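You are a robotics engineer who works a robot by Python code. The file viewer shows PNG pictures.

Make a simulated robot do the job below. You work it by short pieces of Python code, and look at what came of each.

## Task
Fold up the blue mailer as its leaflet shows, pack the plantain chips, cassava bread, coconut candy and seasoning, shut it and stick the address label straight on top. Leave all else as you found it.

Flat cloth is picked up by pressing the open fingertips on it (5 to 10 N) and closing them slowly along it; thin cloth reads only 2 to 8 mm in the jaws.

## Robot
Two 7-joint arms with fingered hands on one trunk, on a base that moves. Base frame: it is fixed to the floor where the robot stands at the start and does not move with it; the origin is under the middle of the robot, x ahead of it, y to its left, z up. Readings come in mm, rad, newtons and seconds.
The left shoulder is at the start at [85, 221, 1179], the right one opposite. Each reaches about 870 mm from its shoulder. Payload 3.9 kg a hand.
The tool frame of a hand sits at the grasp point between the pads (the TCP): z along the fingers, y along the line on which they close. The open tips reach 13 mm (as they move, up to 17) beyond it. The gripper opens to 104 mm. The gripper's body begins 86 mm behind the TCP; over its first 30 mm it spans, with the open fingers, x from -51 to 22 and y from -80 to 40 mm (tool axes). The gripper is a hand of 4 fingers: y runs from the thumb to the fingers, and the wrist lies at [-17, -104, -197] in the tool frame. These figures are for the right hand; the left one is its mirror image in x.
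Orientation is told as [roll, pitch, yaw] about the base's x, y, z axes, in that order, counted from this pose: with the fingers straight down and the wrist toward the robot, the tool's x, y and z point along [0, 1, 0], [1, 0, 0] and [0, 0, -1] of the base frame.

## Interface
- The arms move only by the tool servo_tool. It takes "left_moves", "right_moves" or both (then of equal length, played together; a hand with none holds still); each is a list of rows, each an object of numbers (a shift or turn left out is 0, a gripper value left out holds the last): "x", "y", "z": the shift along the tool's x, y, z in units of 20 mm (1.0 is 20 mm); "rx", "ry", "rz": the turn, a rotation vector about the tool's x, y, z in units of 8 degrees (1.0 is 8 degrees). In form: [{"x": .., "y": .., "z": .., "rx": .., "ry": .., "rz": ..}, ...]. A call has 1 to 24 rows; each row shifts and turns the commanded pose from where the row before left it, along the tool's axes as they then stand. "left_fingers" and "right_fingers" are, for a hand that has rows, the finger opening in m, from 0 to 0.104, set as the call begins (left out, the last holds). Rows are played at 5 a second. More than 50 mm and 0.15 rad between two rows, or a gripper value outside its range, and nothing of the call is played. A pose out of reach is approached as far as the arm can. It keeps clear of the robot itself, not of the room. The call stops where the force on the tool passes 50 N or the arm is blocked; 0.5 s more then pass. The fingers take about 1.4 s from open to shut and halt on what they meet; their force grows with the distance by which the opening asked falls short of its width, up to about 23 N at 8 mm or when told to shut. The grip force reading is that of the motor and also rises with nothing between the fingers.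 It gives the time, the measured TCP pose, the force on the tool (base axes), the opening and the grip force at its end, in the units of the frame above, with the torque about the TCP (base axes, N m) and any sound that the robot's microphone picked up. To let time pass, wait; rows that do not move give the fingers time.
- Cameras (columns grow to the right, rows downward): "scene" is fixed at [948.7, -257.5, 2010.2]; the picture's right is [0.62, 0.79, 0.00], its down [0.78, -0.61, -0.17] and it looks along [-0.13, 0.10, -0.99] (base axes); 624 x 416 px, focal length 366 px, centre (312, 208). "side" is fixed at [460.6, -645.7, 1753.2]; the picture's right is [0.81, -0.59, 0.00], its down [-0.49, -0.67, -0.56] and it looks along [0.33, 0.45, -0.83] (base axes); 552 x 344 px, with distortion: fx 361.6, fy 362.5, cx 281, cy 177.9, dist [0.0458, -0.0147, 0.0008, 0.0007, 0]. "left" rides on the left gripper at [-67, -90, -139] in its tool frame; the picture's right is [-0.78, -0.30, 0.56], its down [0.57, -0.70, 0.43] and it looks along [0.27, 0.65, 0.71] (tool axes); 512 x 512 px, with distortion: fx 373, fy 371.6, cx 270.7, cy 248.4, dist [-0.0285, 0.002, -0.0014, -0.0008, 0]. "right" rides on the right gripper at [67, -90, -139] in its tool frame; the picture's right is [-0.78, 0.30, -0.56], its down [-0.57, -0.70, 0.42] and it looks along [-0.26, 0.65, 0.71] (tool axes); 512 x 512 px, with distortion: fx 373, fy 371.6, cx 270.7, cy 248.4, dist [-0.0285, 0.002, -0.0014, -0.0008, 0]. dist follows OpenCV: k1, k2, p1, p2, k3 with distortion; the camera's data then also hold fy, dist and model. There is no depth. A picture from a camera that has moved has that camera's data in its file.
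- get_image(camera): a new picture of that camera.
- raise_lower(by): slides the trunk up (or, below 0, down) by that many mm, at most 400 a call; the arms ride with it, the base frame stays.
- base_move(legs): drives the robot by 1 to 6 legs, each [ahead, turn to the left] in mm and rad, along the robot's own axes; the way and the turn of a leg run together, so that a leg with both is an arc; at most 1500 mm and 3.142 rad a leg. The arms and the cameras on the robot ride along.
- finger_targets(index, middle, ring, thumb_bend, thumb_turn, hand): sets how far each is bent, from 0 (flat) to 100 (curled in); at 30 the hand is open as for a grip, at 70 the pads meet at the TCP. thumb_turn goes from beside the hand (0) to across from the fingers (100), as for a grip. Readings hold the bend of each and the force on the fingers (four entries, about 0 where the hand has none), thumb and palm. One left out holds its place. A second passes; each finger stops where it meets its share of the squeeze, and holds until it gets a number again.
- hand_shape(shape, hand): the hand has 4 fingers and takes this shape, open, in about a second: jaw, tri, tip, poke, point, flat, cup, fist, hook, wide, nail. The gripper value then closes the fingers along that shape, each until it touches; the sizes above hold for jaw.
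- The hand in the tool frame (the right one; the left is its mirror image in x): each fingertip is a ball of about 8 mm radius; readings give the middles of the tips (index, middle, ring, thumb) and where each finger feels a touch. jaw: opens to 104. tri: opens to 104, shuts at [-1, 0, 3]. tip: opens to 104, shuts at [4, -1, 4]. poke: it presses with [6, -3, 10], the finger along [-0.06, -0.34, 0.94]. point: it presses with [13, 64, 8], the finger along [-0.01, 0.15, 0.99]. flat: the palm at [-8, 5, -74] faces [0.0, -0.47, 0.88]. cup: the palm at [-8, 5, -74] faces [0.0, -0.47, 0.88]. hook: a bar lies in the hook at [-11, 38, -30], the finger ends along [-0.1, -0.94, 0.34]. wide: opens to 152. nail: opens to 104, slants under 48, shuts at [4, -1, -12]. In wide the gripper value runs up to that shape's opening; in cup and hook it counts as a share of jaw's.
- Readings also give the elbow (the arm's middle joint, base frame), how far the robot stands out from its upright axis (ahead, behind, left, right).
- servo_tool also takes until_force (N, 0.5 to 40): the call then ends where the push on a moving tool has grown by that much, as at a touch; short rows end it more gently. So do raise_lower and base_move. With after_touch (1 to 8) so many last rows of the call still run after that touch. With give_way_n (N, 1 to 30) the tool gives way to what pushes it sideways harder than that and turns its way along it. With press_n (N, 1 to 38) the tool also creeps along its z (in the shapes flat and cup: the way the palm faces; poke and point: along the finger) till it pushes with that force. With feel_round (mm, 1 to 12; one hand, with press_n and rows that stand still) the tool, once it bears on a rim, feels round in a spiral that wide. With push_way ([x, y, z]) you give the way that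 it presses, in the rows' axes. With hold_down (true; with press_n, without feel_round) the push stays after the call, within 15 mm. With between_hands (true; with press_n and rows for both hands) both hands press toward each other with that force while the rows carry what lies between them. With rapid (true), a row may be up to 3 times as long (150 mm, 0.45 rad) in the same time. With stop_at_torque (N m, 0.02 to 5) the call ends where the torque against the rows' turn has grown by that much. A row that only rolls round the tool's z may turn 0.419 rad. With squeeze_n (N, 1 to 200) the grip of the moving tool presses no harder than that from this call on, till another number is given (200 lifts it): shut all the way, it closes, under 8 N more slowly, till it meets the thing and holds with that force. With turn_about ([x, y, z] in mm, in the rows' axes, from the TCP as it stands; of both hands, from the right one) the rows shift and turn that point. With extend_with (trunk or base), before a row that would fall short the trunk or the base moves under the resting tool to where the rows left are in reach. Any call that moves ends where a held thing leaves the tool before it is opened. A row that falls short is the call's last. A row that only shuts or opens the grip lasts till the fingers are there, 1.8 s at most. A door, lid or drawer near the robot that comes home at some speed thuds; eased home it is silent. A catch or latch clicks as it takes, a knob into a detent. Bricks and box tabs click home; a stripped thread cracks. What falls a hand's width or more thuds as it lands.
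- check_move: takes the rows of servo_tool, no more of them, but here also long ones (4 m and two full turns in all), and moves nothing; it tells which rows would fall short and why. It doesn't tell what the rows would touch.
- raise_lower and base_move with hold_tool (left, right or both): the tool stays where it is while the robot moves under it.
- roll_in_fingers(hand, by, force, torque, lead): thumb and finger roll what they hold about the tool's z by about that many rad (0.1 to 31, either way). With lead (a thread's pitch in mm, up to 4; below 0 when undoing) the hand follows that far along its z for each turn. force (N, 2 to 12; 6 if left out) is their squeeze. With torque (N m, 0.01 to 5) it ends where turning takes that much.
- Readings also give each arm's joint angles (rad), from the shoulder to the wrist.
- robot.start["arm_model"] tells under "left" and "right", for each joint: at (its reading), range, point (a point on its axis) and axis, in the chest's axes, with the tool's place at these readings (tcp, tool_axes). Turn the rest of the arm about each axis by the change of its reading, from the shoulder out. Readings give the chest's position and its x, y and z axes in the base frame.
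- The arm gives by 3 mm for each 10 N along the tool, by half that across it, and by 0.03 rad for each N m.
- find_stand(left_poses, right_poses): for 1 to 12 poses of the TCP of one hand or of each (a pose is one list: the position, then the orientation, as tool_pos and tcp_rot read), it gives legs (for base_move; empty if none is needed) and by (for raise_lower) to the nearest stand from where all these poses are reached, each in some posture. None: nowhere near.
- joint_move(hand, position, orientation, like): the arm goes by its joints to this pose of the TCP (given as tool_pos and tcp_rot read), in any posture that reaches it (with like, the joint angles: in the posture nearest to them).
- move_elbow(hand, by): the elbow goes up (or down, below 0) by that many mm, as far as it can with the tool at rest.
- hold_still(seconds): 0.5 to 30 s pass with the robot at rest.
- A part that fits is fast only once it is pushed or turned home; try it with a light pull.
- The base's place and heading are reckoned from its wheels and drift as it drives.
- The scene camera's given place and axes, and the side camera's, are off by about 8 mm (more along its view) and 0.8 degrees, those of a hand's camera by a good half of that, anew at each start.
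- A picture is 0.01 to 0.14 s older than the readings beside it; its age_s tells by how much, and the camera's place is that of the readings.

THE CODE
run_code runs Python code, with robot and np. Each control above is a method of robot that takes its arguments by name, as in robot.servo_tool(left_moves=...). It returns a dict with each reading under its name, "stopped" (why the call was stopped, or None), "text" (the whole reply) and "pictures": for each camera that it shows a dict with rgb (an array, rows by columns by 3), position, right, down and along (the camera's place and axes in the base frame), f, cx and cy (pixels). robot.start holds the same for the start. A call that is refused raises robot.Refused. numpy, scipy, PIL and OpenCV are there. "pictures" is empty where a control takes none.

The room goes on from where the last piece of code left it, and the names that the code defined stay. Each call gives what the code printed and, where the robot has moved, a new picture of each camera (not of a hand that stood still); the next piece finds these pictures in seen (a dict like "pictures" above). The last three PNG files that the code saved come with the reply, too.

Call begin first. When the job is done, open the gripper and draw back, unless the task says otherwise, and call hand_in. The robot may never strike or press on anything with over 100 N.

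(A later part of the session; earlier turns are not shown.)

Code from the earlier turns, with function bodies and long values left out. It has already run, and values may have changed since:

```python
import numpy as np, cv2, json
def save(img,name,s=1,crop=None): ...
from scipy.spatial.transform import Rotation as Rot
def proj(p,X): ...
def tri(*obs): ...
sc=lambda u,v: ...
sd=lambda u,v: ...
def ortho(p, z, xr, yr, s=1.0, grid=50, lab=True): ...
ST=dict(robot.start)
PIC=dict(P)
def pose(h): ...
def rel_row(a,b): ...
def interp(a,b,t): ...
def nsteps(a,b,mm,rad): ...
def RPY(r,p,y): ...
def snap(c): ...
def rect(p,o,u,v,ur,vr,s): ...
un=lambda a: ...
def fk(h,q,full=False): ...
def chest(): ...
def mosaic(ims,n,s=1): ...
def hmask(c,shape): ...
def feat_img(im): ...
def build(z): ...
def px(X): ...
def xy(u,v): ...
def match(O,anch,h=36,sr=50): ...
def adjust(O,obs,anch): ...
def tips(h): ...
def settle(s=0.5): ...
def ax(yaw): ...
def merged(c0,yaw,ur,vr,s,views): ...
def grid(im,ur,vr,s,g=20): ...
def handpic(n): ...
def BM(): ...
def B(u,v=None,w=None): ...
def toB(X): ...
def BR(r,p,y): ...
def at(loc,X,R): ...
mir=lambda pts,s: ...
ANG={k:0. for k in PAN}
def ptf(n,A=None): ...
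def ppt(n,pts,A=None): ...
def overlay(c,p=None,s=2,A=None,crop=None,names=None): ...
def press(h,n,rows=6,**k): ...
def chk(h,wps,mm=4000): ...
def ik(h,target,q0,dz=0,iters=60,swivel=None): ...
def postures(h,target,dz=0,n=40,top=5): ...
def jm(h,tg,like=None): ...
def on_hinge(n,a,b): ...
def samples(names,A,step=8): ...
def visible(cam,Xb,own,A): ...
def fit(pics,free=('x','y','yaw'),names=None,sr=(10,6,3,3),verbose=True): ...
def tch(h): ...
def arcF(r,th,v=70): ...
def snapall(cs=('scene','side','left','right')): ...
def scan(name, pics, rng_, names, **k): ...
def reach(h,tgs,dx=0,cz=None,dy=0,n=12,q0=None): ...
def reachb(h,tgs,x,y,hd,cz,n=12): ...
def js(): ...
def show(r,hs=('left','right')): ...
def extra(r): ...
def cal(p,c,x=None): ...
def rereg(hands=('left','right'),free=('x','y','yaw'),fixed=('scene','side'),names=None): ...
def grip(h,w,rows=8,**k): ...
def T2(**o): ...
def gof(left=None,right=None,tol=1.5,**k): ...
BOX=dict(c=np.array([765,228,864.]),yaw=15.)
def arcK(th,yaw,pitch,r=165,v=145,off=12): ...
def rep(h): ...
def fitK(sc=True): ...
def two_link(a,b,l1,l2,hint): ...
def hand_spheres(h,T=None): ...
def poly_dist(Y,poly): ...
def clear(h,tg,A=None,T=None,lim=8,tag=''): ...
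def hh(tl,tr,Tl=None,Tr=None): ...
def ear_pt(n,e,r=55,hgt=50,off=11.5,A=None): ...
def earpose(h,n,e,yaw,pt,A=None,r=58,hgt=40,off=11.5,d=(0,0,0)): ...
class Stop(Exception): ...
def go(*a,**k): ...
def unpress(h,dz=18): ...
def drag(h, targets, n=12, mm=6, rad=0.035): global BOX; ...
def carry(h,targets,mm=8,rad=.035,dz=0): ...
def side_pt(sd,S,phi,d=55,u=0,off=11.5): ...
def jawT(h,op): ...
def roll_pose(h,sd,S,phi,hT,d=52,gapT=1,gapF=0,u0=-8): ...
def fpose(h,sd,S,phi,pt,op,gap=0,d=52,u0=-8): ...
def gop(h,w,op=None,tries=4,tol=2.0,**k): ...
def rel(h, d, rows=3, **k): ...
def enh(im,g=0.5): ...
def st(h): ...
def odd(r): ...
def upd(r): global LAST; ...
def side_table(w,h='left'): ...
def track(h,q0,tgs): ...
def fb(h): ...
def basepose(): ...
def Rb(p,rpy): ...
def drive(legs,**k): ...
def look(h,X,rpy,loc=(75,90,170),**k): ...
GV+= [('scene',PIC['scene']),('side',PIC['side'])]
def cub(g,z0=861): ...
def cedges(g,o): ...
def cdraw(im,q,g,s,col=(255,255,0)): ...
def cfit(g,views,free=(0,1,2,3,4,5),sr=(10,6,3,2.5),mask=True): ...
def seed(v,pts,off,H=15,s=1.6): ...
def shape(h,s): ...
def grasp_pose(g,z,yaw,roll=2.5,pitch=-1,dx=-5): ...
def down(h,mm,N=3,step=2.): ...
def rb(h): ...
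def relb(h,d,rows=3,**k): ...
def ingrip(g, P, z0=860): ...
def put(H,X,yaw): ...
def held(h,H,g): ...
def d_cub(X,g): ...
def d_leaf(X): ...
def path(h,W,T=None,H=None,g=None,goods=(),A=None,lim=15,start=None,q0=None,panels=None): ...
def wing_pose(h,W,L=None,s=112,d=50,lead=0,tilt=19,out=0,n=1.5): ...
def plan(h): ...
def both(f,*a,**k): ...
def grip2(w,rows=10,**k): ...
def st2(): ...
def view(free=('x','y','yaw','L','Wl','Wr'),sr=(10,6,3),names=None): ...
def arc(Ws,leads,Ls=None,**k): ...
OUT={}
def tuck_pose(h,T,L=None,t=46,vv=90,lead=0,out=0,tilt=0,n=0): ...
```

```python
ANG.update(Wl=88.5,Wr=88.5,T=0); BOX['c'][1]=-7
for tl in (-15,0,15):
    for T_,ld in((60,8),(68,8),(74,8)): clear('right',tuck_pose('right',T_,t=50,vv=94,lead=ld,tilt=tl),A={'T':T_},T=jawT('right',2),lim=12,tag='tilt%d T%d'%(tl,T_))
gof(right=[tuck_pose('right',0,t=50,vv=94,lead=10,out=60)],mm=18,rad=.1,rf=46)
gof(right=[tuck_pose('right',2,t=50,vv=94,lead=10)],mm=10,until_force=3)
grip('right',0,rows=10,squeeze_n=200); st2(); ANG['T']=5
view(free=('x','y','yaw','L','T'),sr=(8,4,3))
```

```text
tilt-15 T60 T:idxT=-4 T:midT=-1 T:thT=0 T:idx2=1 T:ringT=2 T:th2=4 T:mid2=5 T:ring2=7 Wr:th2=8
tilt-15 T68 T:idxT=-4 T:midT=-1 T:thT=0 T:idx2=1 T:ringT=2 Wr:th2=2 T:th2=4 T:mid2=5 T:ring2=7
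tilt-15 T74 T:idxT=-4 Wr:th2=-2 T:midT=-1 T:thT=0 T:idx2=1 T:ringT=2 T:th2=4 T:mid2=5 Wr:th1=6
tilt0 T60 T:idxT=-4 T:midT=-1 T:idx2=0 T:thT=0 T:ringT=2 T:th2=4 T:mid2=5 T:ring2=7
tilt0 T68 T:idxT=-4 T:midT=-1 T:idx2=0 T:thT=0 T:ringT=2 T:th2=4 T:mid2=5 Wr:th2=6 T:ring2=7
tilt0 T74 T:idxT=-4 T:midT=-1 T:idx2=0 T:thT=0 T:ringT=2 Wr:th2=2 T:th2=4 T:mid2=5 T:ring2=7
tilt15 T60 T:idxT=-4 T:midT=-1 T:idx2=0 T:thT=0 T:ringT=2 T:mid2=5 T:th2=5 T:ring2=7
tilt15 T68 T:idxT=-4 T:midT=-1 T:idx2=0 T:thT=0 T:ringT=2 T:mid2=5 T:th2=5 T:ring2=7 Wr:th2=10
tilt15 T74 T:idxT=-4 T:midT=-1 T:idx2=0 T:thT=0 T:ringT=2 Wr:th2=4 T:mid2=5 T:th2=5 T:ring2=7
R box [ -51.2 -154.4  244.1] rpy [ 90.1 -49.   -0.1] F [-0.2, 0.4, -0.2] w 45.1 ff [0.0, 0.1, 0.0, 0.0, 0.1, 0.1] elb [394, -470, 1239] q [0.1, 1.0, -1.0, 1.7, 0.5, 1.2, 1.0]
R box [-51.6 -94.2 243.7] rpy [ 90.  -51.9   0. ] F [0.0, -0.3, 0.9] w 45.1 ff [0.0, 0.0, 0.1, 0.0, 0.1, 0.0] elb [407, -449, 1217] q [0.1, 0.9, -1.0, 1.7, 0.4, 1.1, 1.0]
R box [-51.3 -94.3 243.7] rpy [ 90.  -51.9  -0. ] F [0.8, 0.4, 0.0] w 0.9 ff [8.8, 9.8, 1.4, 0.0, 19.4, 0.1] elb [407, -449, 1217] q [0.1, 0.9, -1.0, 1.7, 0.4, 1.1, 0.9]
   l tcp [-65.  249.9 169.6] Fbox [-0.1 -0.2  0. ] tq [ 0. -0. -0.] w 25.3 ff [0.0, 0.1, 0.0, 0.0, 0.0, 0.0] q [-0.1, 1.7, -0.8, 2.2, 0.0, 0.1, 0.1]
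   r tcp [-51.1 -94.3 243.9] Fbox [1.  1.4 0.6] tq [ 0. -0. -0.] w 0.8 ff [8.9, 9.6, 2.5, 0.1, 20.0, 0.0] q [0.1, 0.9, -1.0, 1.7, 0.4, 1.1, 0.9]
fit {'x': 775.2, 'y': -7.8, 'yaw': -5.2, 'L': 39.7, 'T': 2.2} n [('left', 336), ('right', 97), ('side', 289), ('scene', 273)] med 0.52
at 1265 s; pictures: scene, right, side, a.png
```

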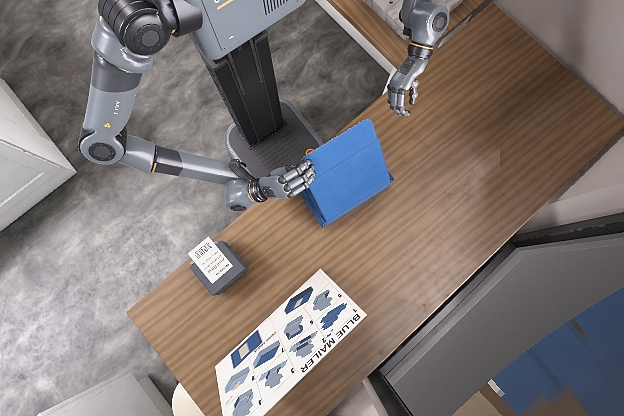

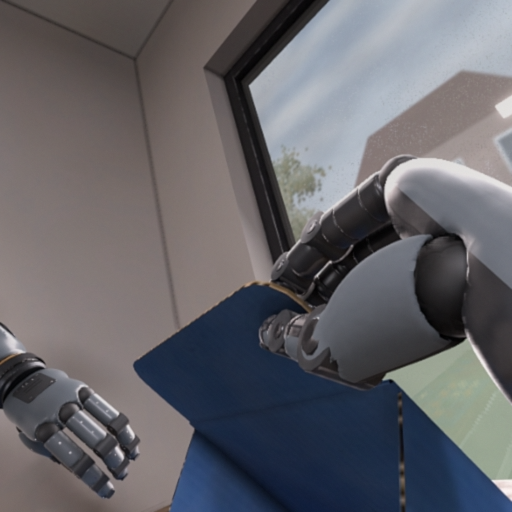

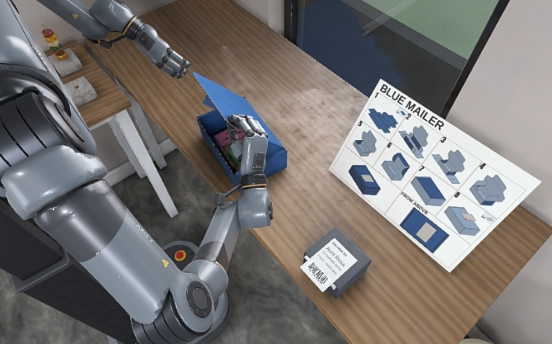

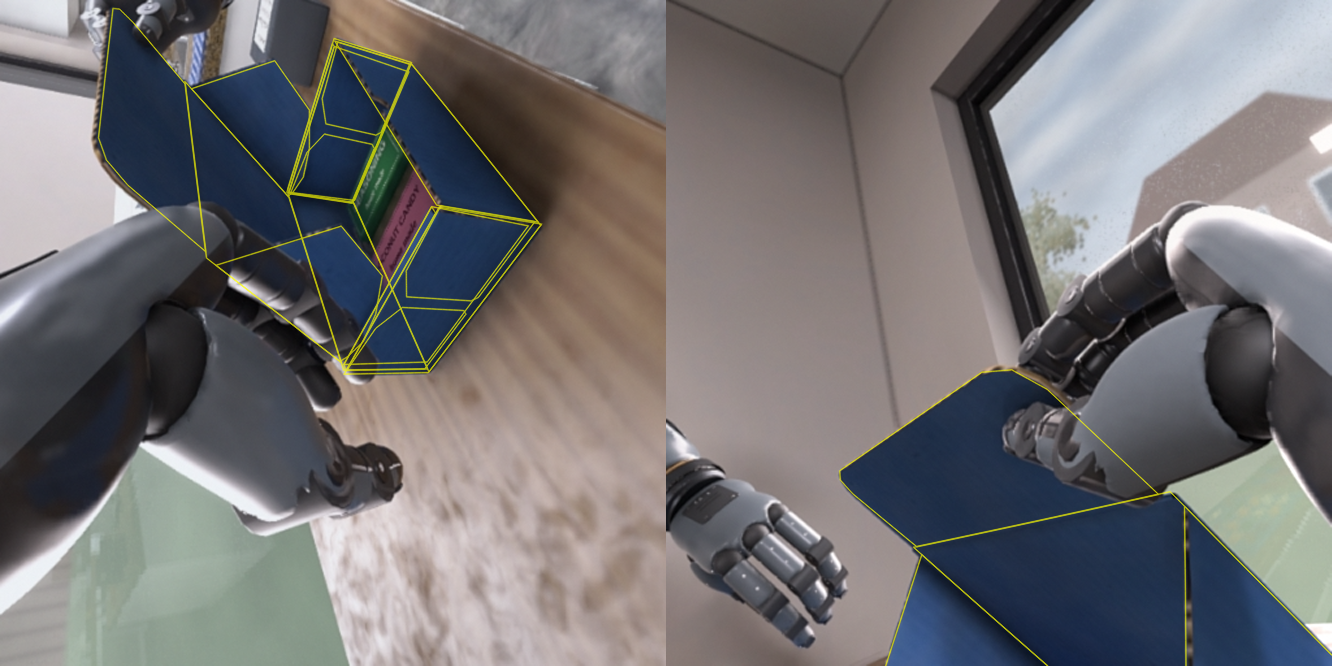

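```python
BOX['c'][:2]=[774,-7.5]; ANG['L']=39.5
P=[tuck_pose('right',T_,t=50,vv=94,lead=ld) for T_,ld in((4,20),(10,24),(18,24),(27,22),(36,20))]
r=go(right=P,mm=4,rad=.06,soft=True); st2(); ANG['T']=33
view(free=('x','y','yaw','L','T'),sr=(14,8,4,3))
```

```text
R box [-68.8 -92.1 218.8] rpy [-91.7 -85.2 181.7] F [-0.5, -0.5, 0.2] w 0.0 ff [19.1, 3.6, 0.0, 0.0, 24.0, 0.0] elb [450, -406, 1188] q [0.2, 0.7, -1.1, 1.3, 0.1, 1.6, 0.5]
  off right [-1.6  2.   1.1] 0.7
   l tcp [-67.9 249.7 169.8] Fbox [-0.5 -0.1 -0.2] tq [ 0.  0. -0.] w 25.3 ff [0.0, 0.0, 0.1, 0.0, 0.0, 0.1] q [-0.1, 1.7, -0.8, 2.2, 0.0, 0.1, 0.1]
   r tcp [-68.8 -92.2 218.6] Fbox [-0.7 -0.4 -0.4] tq [0.1 0.3 0. ] w 0.0 ff [19.5, 3.4, 0.1, 0.0, 23.7, 0.1] q [0.2, 0.7, -1.1, 1.3, 0.1, 1.6, 0.5]
fit {'x': 778.7, 'y': -5.3, 'yaw': -4.2, 'L': 44.8, 'T': 18.3} n [('left', 315), ('right', 59), ('side', 302), ('scene', 307)] med 0.5
at 1270 s; pictures: scene, right, side, a.png
```

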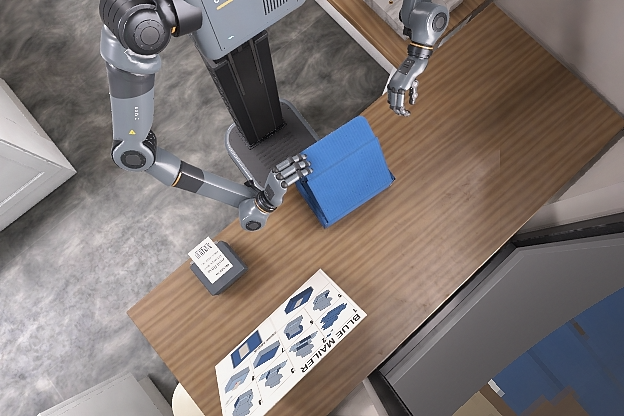

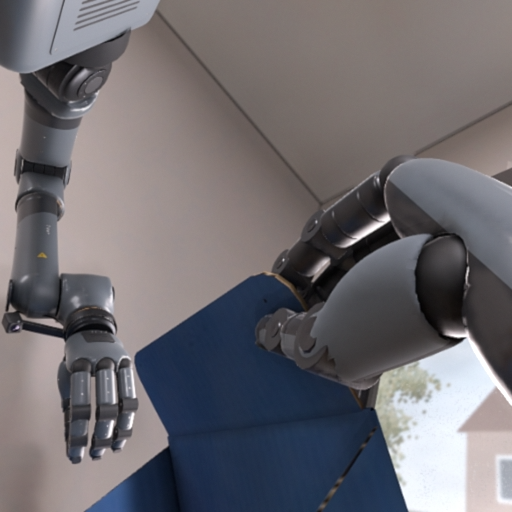

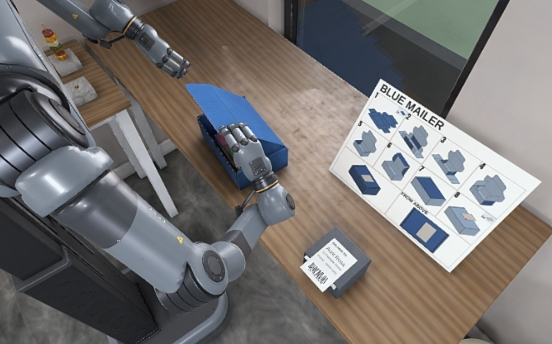

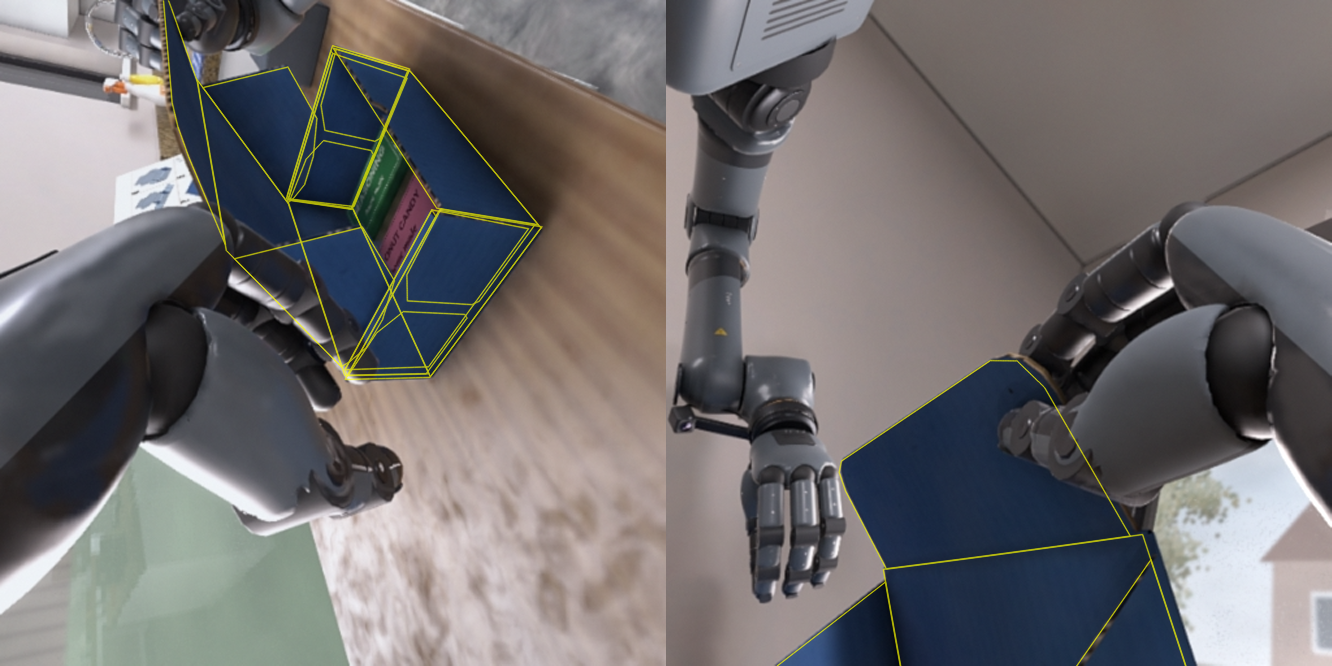

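```python
TL=jawT('left',96)
def back_pose(gap=0,w=58,v=-38,lean=14):
    best=None
    for yw in np.arange(-100,-79,.5):
        R=Rot.from_euler('y',lean,degrees=True).as_matrix()@RPY(0,0,yw); X=TL@R.T; e=abs(X[0,0]-X[3,0])
        if best is None or e<best[0]: best=(e,R,X)
    e,R,X=best
    return B(85.5+9+gap-X[0,0],v,w),BM()@R
P=[(B(60,240,210),BR(0,0,-85)),(back_pose(25,w=150,v=60)),back_pose(14,w=120),back_pose(10)]
path('left',P+[back_pose(0)],T=TL,lim=30); chk('left',P); print(hh(back_pose(0),pose('right')))
```

```text
-> [ 856.  230. 1074.] m0.35 elb [ 582.  437. 1428.] 
  -> [ 908.   46. 1014.] m0.65 elb [ 677.  266. 1344.] 
  -> [890. -51. 984.] m0.49 elb [ 673.  199. 1315.] 
  -> [886. -51. 922.] m-1.00 elb [ 628.  145. 1247.] K:idxT=9 L:th2=12 Wr:idxT=22 Ir:idxT=24 Ekr:idxT=26 Pr:idxT=26 Sr:idxT=28
  -> [876. -50. 922.] m0.00 elb [ 652.  164. 1277.] K:idxT=0 L:th2=3 Ir:idxT=17 Wr:idx2=18 Ekr:idxT=21 Pr:idx2=22 Sr:idxT=24
every row is in reach
left fingertips at the last pose, as now bent (base frame): [[877.0, -73.0, 919.0], [896.0, -72.0, 914.0], [916.0, -72.0, 913.0], [884.0, -29.0, 919.0]]
(151, 'cam', 'ringT')
at 1270 s; pictures: scene, side
```

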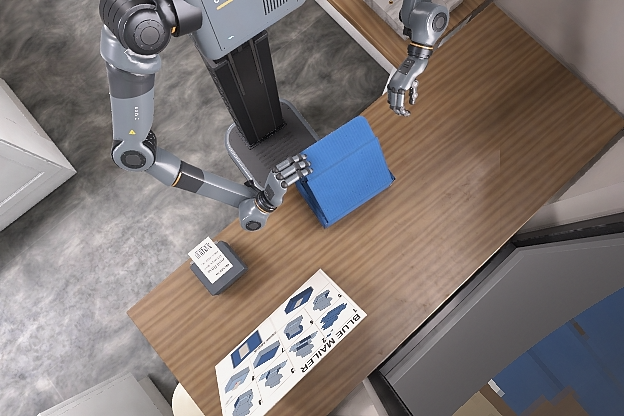

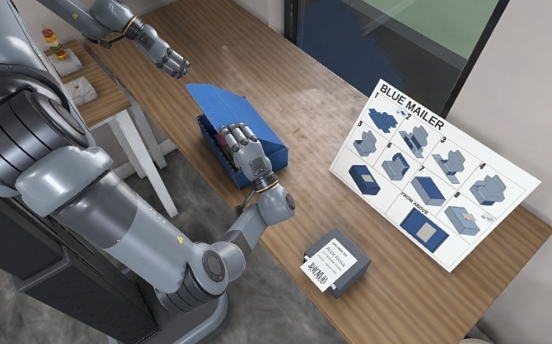

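```python
def back_pose(gap=0,w=58,v=-30,lean=12,pt=-14):
    best=None
    for yw in np.arange(-105,-75,.5):
        R=Rot.from_euler('y',lean,degrees=True).as_matrix()@RPY(0,pt,yw); X=TL@R.T; e=abs(X[0,0]-X[3,0])
        if best is None or e<best[0]: best=(e,R,X)
    e,R,X=best
    return B(85.5+9+gap-X[0,0],v,w),BM()@R
P=[(B(60,240,210),BR(0,0,-85)),(back_pose(25,w=150,v=60)),back_pose(14,w=120),back_pose(10)]
path('left',P+[back_pose(0)],T=TL,lim=20)
p0=pose('right')
gof(left=P,mm=20,rad=.1,lf=96); st2(); print(pose('right')[0]-p0[0],ST['chest position'])
r=rel('left',(-14,0,0),rows=9,until_force=1.0); rep('left')
view(free=('x','y','yaw','L','T'),sr=(8,4,3))
```

```text
-> [ 856.  230. 1074.] m0.35 elb [ 582.  437. 1428.] 
  -> [ 908.   46. 1014.] m0.65 elb [ 664.  287. 1320.] 
  -> [890. -43. 984.] m0.58 elb [ 664.  236. 1297.] 
  -> [886. -43. 922.] m-1.00 elb [ 630.  177. 1240.] K:idxT=10 L:idxT=11
  -> [877. -42. 922.] m0.06 elb [ 658.  193. 1281.] K:idxT=0 L:idx2=1
L box [110.3 -29.2  68.4] rpy [-12.3 -13.2 -84.5] F [-0.4, 0.1, 0.2] w 94.5 ff [0.0, 0.1, 0.1, 0.0, 0.0, 0.0] elb [646, 184, 1264] q [1.1, 0.1, -2.5, 0.3, 0.6, 1.1, 1.2]
R box [-74.5 -94.6 218.1] rpy [-90.9 -85.3 179.9] F [0.3, 0.6, 1.3] w 0.0 ff [21.0, 4.6, 0.0, 0.0, 27.1, 0.0] elb [452, -409, 1190] q [0.2, 0.8, -1.1, 1.3, 0.1, 1.6, 0.5]
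  + left hand out of reach, approached as far as the arm can : row 13 (row 13: joint 3 at its end (1 is at the shoulder); short by 9.0 mm and 0.0 rad)
Traceback (most recent call last):
  File "code148", line 11, in <module>
    gof(left=P,mm=20,rad=.1,lf=96); st2(); print(pose('right')[0]-p0[0],ST['chest position'])
    ~~~^^^^^^^^^^^^^^^^^^^^^^^^^^^
  File "code43", line 3, in gof
    v=k.pop('verbose',True); r=go(left=left,right=right,verbose=False,**k)
                               ~~^^^^^^^^^^^^^^^^^^^^^^^^^^^^^^^^^^^^^^^^^
  File "code63", line 9, in go
    raise Stop(str(r.get('stopped'))[:100])
Stop: None
at 1277 s; pictures: scene, left, side
```

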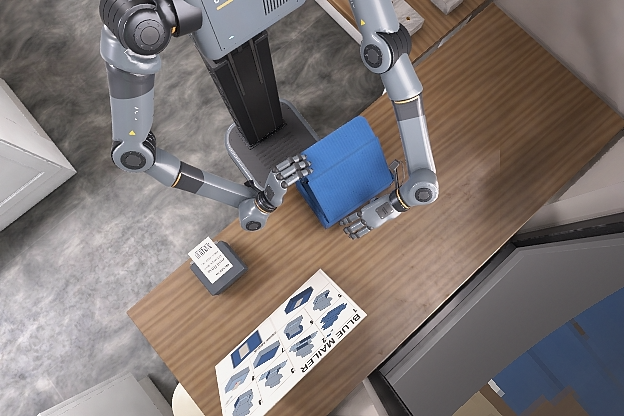

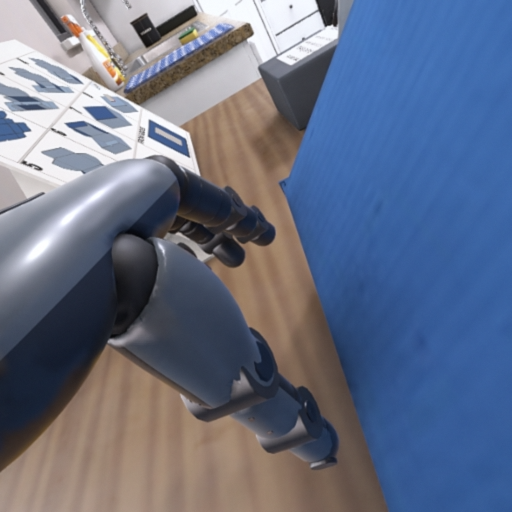

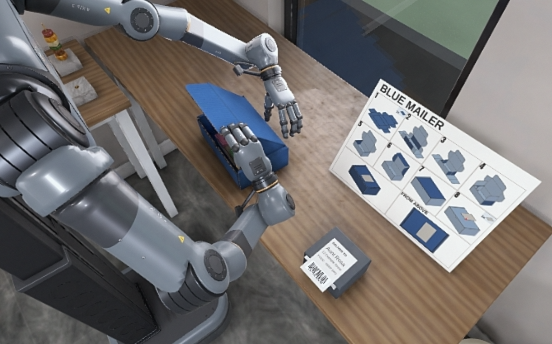

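```python
r=upd(robot.raise_lower(by=-80,hold_tool='both')); extra(r); print(r.get('stopped')); st2(); print(ST['chest position'])
gof(left=back_pose(10),mm=6,until_force=2); rep('left')
r=rel('left',(-14,0,0),rows=9,until_force=1.0); rep('left')
view(free=('x','y','yaw','L','T'),sr=(8,4,3))
```

```text
+ left hand out of reach, approached as far as the arm can : row 1
None
   l tcp [111.  -31.7  68.1] Fbox [-0.6 -0.1 -0.3] tq [ 0.  0. -0.] w 94.5 ff [0.0, 0.0, 0.1, 0.0, 0.0, 0.1] q [1.0, 0.1, -2.5, 0.1, 0.5, 1.2, 1.3]
   r tcp [-74.6 -94.5 218.5] Fbox [-0.2 -0.5  0.1] tq [ 0.   0.3 -0. ] w 0.0 ff [20.6, 4.7, 0.1, 0.1, 26.7, 0.0] q [0.2, 0.8, -1.1, 1.4, 0.1, 1.5, 0.5]
[308.5, -7.3, 1397.1]
L box [109.1 -30.8  57.1] rpy [-12.2 -13.1 -84.6] F [0.1, 0.4, 0.0] w 94.5 ff [0.0, 0.0, 0.1, 0.0, 0.0, 0.0] elb [641, 182, 1252] q [1.1, 0.1, -2.5, 0.3, 0.6, 1.1, 1.2]
   l tips [[102.0, -86.0, 68.0], [125.0, -85.0, 64.0], [104.0, 23.0, 43.0]] F [0.21, -0.02, -0.02] ff [0.0, 0.0, 0.0, 0.0, 0.0, 0.0] touch [] elb [640.0, 182.0, 1251.0]
   l tips [[89.0, -87.0, 69.0], [112.0, -85.0, 65.0], [91.0, 22.0, 44.0]] F [0.42, -0.19, -0.21] ff [0.4, 0.0, 0.0, 0.0, 0.0, 0.0] touch [[82.0, -87.0, 69.0], None, None, None] elb [654.0, 213.0, 1260.0]
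fit {'x': 777.5, 'y': -4.9, 'yaw': -3.7, 'L': 43.1, 'T': 24.5} n [('left', 69), ('right', 62), ('side', 293), ('scene', 290)] med 0.47
at 1284 s; pictures: scene, left, side, a.png
```

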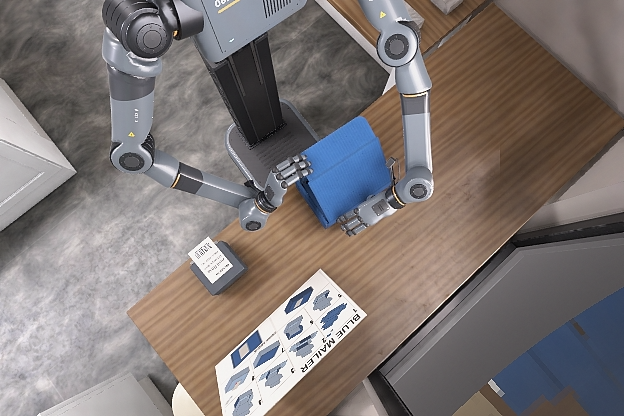

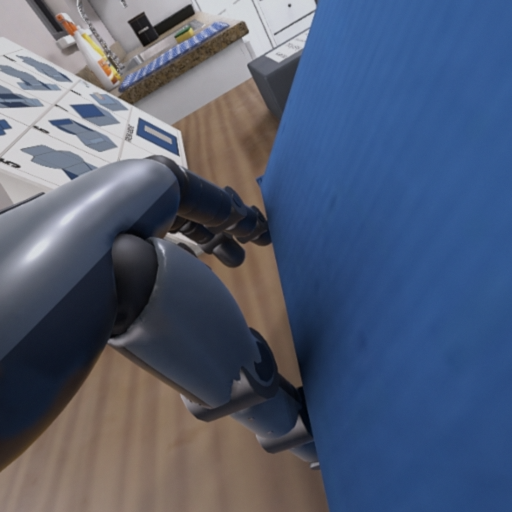

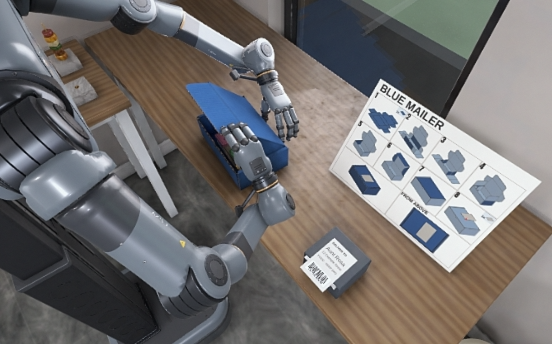

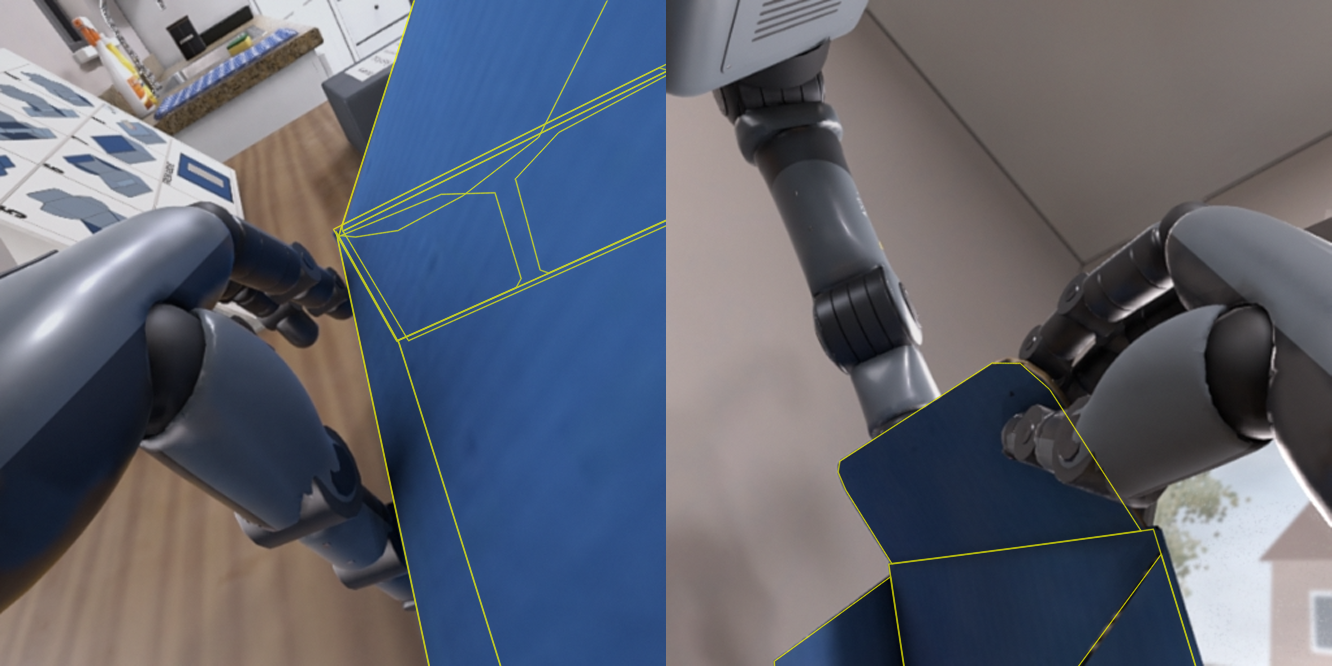

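```python
r=upd(robot.raise_lower(by=-70,hold_tool='both')); extra(r); print(r.get('stopped')); st2(); print(ST['chest position'])
v0=-toB(pose('right')[0])[1]; print(v0); ANG['L']=43
P=[tuck_pose('right',T_,t=50.5,vv=v0,lead=ld) for T_,ld in((30,24),(37,22),(44,20),(52,18))]
path('right',P,lim=30,panels=['floor','F','Sr'])
r=go(right=P,mm=4,rad=.06,soft=True); st2(); ANG['T']=50
view(free=('x','y','yaw','L','T'),sr=(14,8,4,3))
```

```text
None
   l tcp [ 97.3 -31.4  57.8] Fbox [ 0.1 -0.2  0.4] tq [0.1 0.  0. ] w 94.5 ff [0.0, 0.0, 0.0, 0.0, 0.1, 0.0] q [1.3, 0.5, -2.0, 0.9, -0.0, 0.9, 1.4]
   r tcp [-73.8 -94.2 218.6] Fbox [ 0.4 -0.2  0. ] tq [ 0.   0.3 -0.1] w 0.0 ff [18.4, 5.5, 0.0, 0.1, 24.4, 0.1] q [0.2, 0.9, -1.0, 1.6, 0.1, 1.4, 0.6]
[307.2, -7.9, 1328.1]
94.24293216073386
  -> [ 697.  -94. 1078.] m0.57 elb [ 445. -441. 1139.] 
  -> [ 696.  -94. 1072.] m0.52 elb [ 450. -437. 1136.] 
  -> [ 695.  -94. 1065.] m0.48 elb [ 456. -433. 1134.] 
  -> [ 695.  -94. 1058.] m0.43 elb [ 463. -428. 1132.] 
R box [-77.7 -95.6 194.8] rpy [-91.  -66.7 180.8] F [-3.4, -1.0, 1.7] w 0.0 ff [16.4, 6.8, 0.1, 0.0, 21.5, 0.0] elb [458, -428, 1131] q [0.3, 0.8, -1.0, 1.5, -0.0, 1.6, 0.4]
   l tcp [ 97.4 -31.7  57.9] Fbox [ 2.7 -0.2 -0.5] tq [-0.1  0.1  0.1] w 93.9 ff [2.5, 0.1, 0.1, 0.0, 0.0, 0.1] q [1.3, 0.5, -2.0, 0.9, -0.0, 0.9, 1.4]
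   r tcp [-77.7 -95.6 194.8] Fbox [-2.9 -1.4  1.8] tq [ 0.   0.1 -0.1] w 0.0 ff [15.6, 7.1, 0.0, 0.0, 21.0, 0.0] q [0.3, 0.8, -1.0, 1.5, -0.0, 1.6, 0.4]
fit {'x': 778.2, 'y': -5.7, 'yaw': -3.4, 'L': 43.8, 'T': 48.6} n [('left', 69), ('right', 122), ('side', 319), ('scene', 324)] med 0.49
at 1289 s; pictures: scene, right, side, a.png
```

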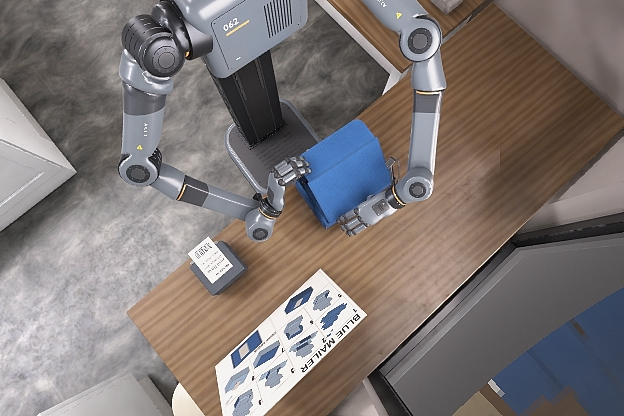

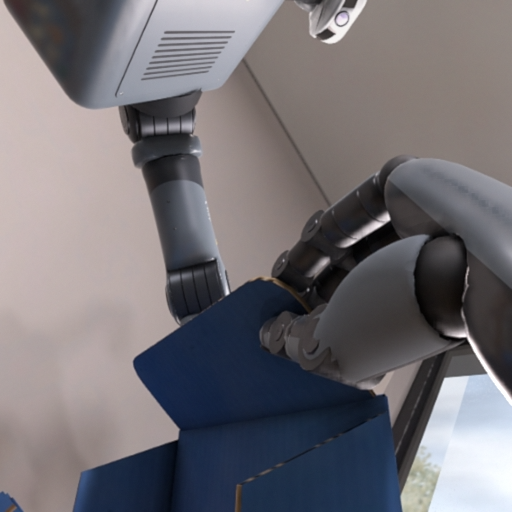

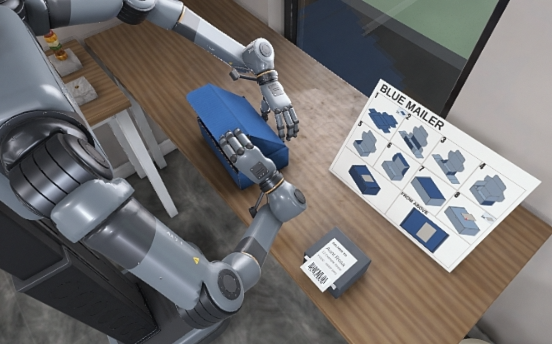

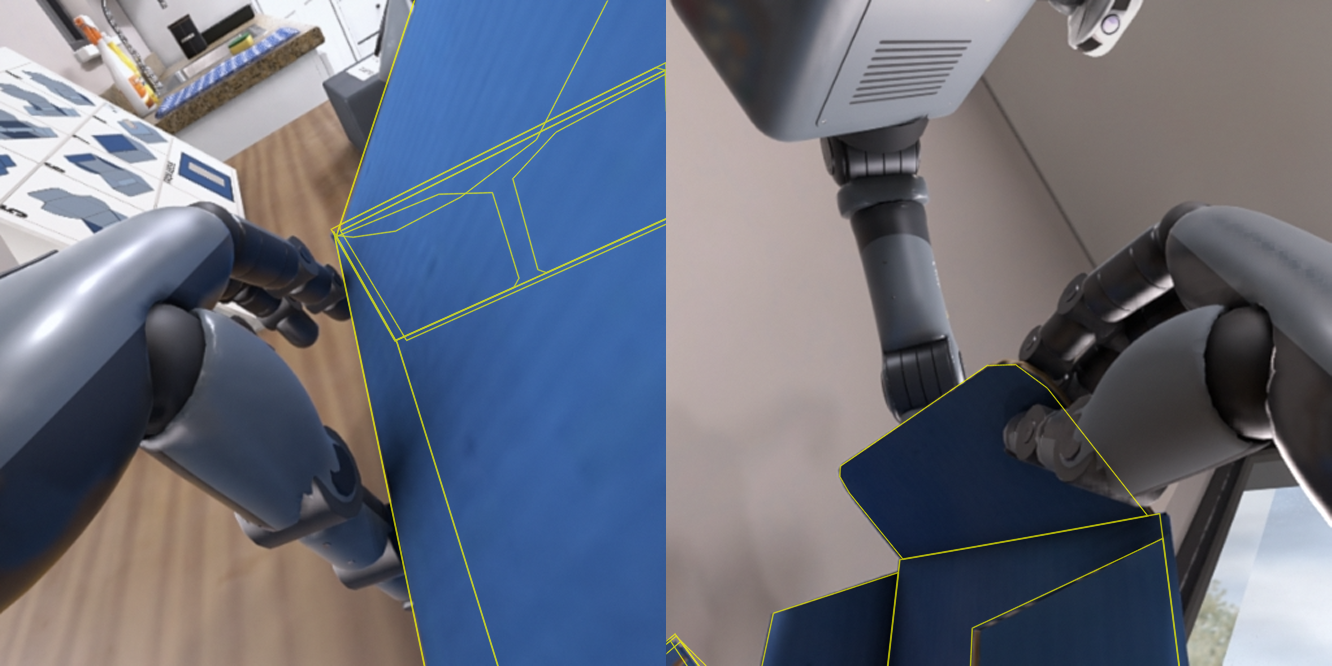

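```python
ANG['L']=43.3
P=[tuck_pose('right',T_,t=51,vv=95,lead=ld) for T_,ld in((58,15),(64,12),(70,9),(75,7))]
path('right',P,lim=30,panels=['floor','F','Sr'])
r=go(right=P,mm=4,rad=.06,soft=True); st2(); rep('right'); ANG['T']=72
view(free=('x','y','yaw','L','T'),sr=(14,8,4,3)); clear('right',pose('right'),lim=12)
```

```text
-> [ 696.  -96. 1052.] m0.39 elb [ 468. -424. 1130.] 
  -> [ 697.  -96. 1047.] m0.36 elb [ 472. -421. 1129.] 
  -> [ 699.  -96. 1042.] m0.34 elb [ 477. -417. 1128.] 
  -> [ 701.  -96. 1038.] m0.32 elb [ 482. -414. 1127.] 
R box [-73.  -94.3 174. ] rpy [-89.6 -54.3 179.9] F [-5.6, 0.1, 5.2] w 0.3 ff [10.1, 8.8, 5.4, 0.0, 17.1, 0.0] elb [479, -411, 1129] q [0.4, 0.8, -1.0, 1.3, -0.2, 1.7, 0.2]
   l tcp [ 97.4 -31.8  58.6] Fbox [ 4.3 -1.6  0.7] tq [-0.   0.1  0.2] w 93.4 ff [4.3, 0.0, 0.0, 0.0, 0.0, 0.0] q [1.3, 0.5, -1.9, 0.9, -0.0, 0.9, 1.4]
   r tcp [-72.9 -94.3 173.9] Fbox [-5.7  0.8  5.5] tq [ 0.1 -0.1 -0.1] w 0.4 ff [9.8, 8.9, 5.3, 0.0, 17.3, 0.0] q [0.4, 0.8, -1.0, 1.3, -0.2, 1.7, 0.2]
   r tips [[-84.0, -92.0, 177.0], [-67.0, -89.0, 184.0], [-69.0, -92.0, 168.0]] F [-5.23, 1.41, 5.2] ff [9.9, 8.6, 6.3, 0.0, 17.4, 0.0] touch [[-81.0, -92.0, 171.0], [-65.0, -90.0, 180.0], [-48.0, -94.0, 188.0], [-71.0, -92.0, 174.0]] elb [479.0, -411.0, 1129.0]
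fit {'x': 778.8, 'y': -6.0, 'yaw': -2.9, 'L': 43.4, 'T': 71.4} n [('left', 69), ('right', 90), ('side', 351), ('scene', 339)] med 0.49
 T:idxT=-7 T:midT=-7 T:ringT=-6 T:idx2=-2 T:mid2=-2 T:ring2=-1 T:thT=0 T:th2=4 Wr:th2=4
at 1293 s; pictures: scene, right, side, a.png
```

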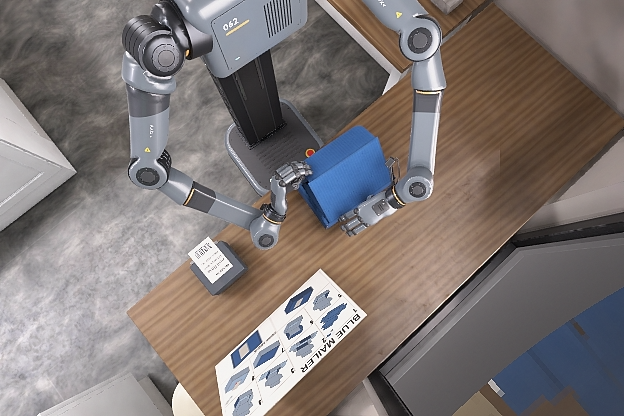

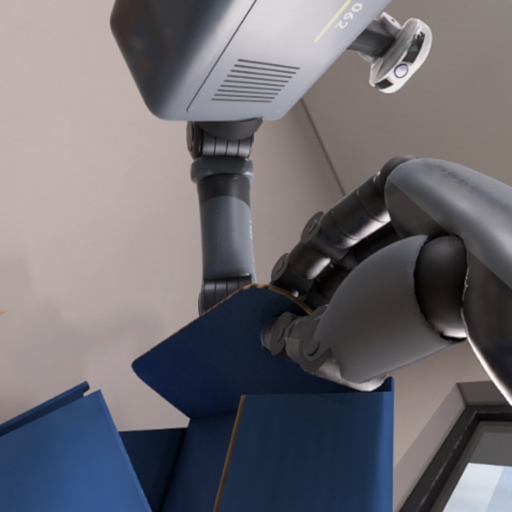

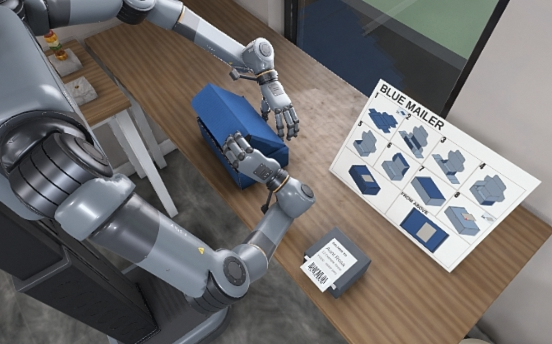

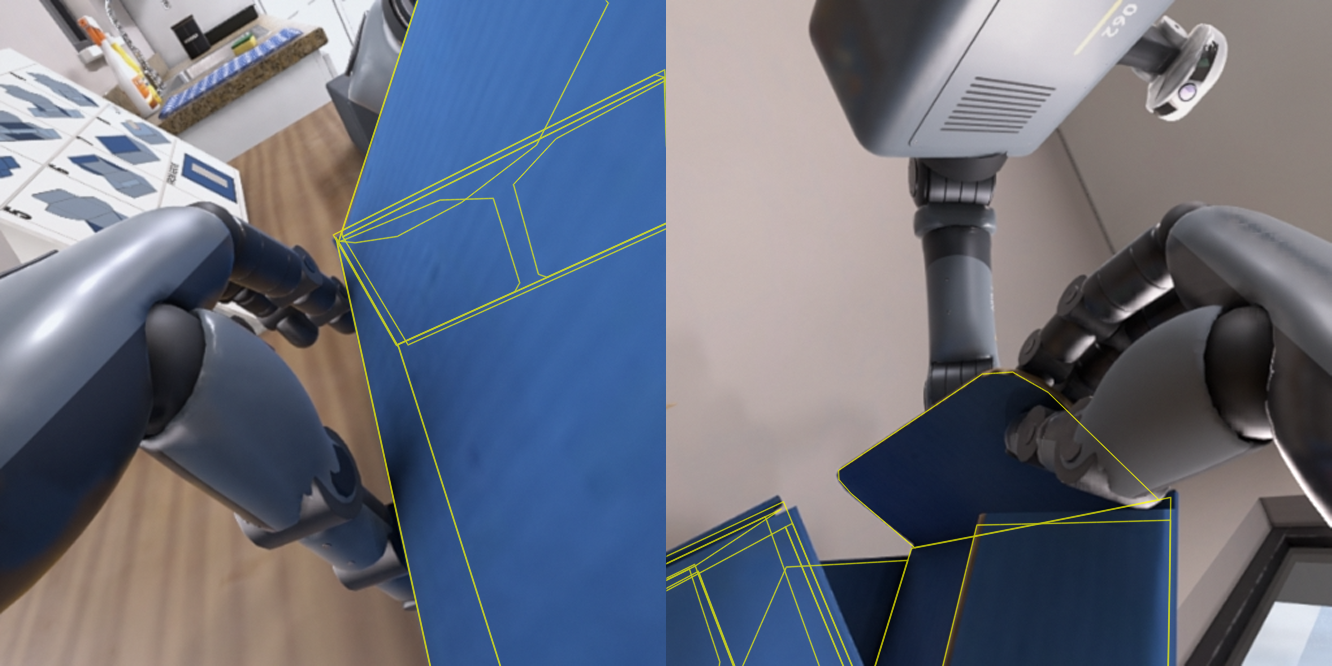

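```python
P=[tuck_pose('right',T_,t=51,vv=95,lead=ld) for T_,ld in((66,5),(56,3))]
go(right=P,mm=4,rad=.06,soft=True,verbose=False); st2()
grip('right',26); p,R=pose('right')
go(right=(p-70*R[:,2],R),mm=10,verbose=False); ANG['T']=52
view(free=('x','y','yaw','L','T'),sr=(14,8,4,3))
w=(B(-130,-210,230),BR(0,0,70)); path('right',[w],lim=40); go(right=w,mm=20,rad=.1)
shape('right','flat'); r=upd(robot.finger_targets(hand='right',index=14)); settle(1.5); print(ST['right_fingertips'], {k:v for k,v in ST.items() if 'bend' in k})
snap('right')
```

```text
l tcp [ 96.5 -32.   58.6] Fbox [ 4.3 -1.5  1.3] tq [-0.   0.   0.2] w 93.5 ff [4.1, 0.0, 0.1, 0.1, 0.1, 0.0] q [1.3, 0.5, -1.9, 0.9, -0.0, 0.9, 1.4]
   r tcp [-76.4 -93.8 192.2] Fbox [-4.7 -1.   5.8] tq [ 0.  -0.3 -0.1] w 1.0 ff [7.2, 8.2, 8.2, 0.0, 17.2, 0.0] q [0.3, 0.8, -1.0, 1.5, 0.0, 1.5, 0.5]
R box [-77.3 -93.9 194. ] rpy [-91.7 -76.3 181.8] F [-1.0, 1.5, -0.1] w 27.0 ff [0.0, 0.1, 0.0, 0.1, 0.0, 0.1] elb [458, -429, 1128] q [0.3, 0.8, -1.0, 1.5, 0.0, 1.5, 0.5]
fit {'x': 776.1, 'y': -4.9, 'yaw': -2.9, 'L': 42.4, 'T': 49.1} n [('left', 67), ('right', 159), ('side', 330), ('scene', 315)] med 0.49
  -> [ 636. -208. 1094.] m0.00 elb [ 387. -456. 1512.] disp:arm=-17
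R box [-128.8 -209.5  230.1] rpy [-0.1  0.4 70.2] F [-0.9, -0.5, -0.3] w 27.0 ff [0.0, 0.1, 0.0, 0.1, 0.0, 0.1] elb [391, -455, 1515] q [0.0, 2.3, -0.6, 2.5, -0.2, 0.3, 1.5]
[[15.8, 80.0, -9.4], [-11.7, 104.4, -18.6], [-38.9, 97.0, -24.2], [40.4, 56.1, -46.0]] {'left_bend': [33.0, 33.0, 33.0, 34.0, 98.0], 'right_bend': [14.0, 0.0, 0.0, 70.0, 2.0]}
at 1312 s; pictures: scene, right, side, a.png
```

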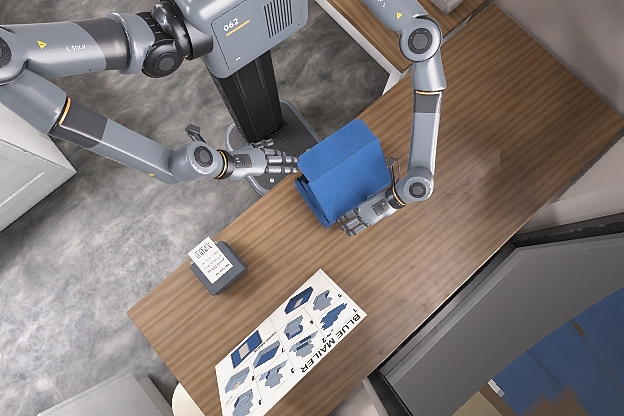

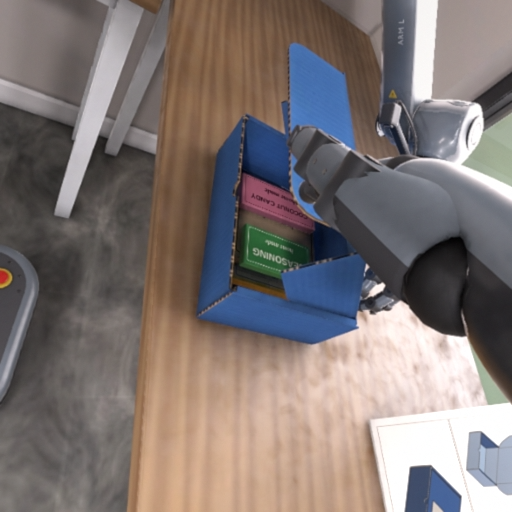

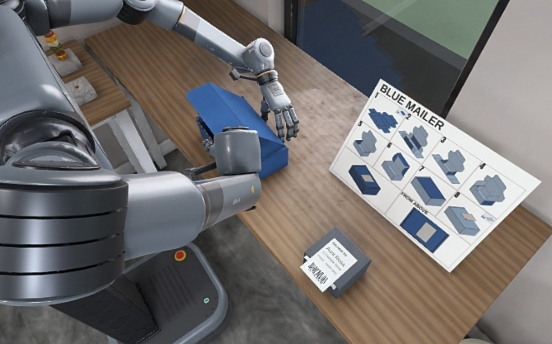

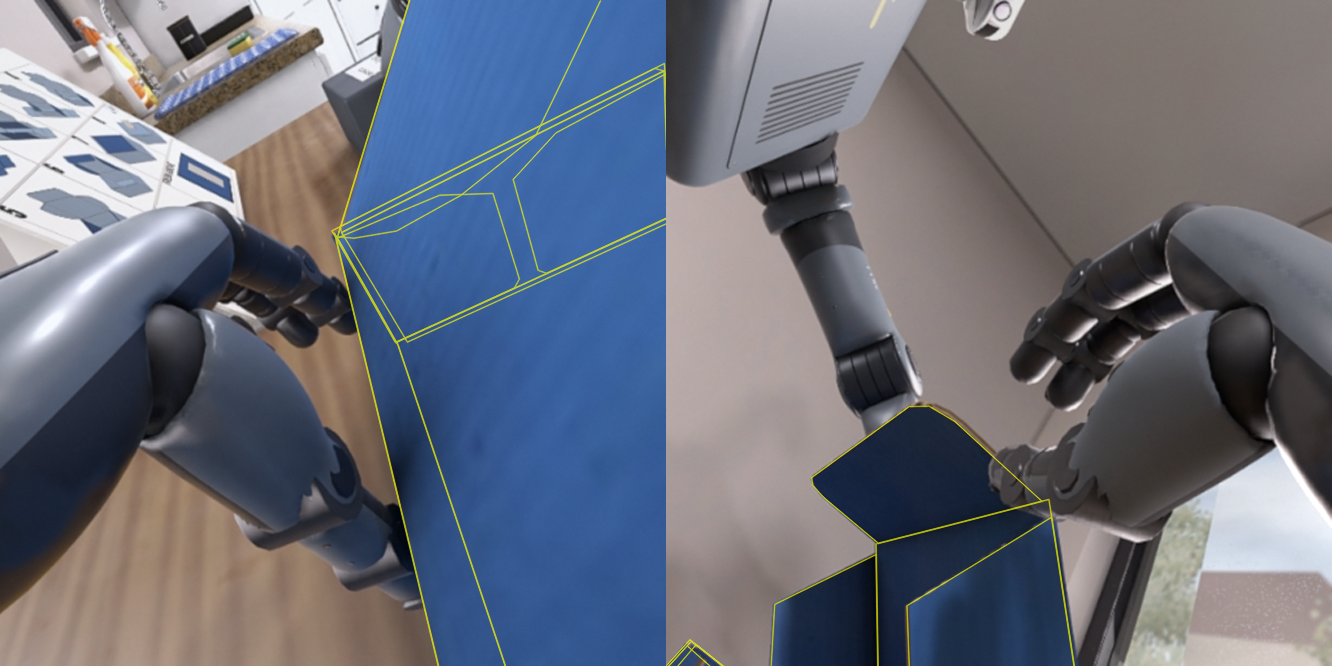

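```python
snapall(('scene','side'))
o=GV[2][1]['rgb'][225:305,180:260]; n_=PIC['scene']['rgb'][225:305,180:260]
o2=GV[3][1]['rgb'][222:302,293:373]; n2=PIC['side']['rgb'][222:302,293:373]
for a,b in((o[30:,:],n_[30:,:]),(o2[20:,:],n2[20:,:])):
    print(cv2.phaseCorrelate(a.mean(2),b.mean(2)))
save(mosaic([o,n_,o2,n2],4),'a.png',4.5)
```

```text
((0.034712693160457775, -0.06896864959153248), 0.9553324796908945)
((0.02873452252432429, 0.01646616927055433), 0.9947161170423834)
at 1312 s; pictures: a.png
```

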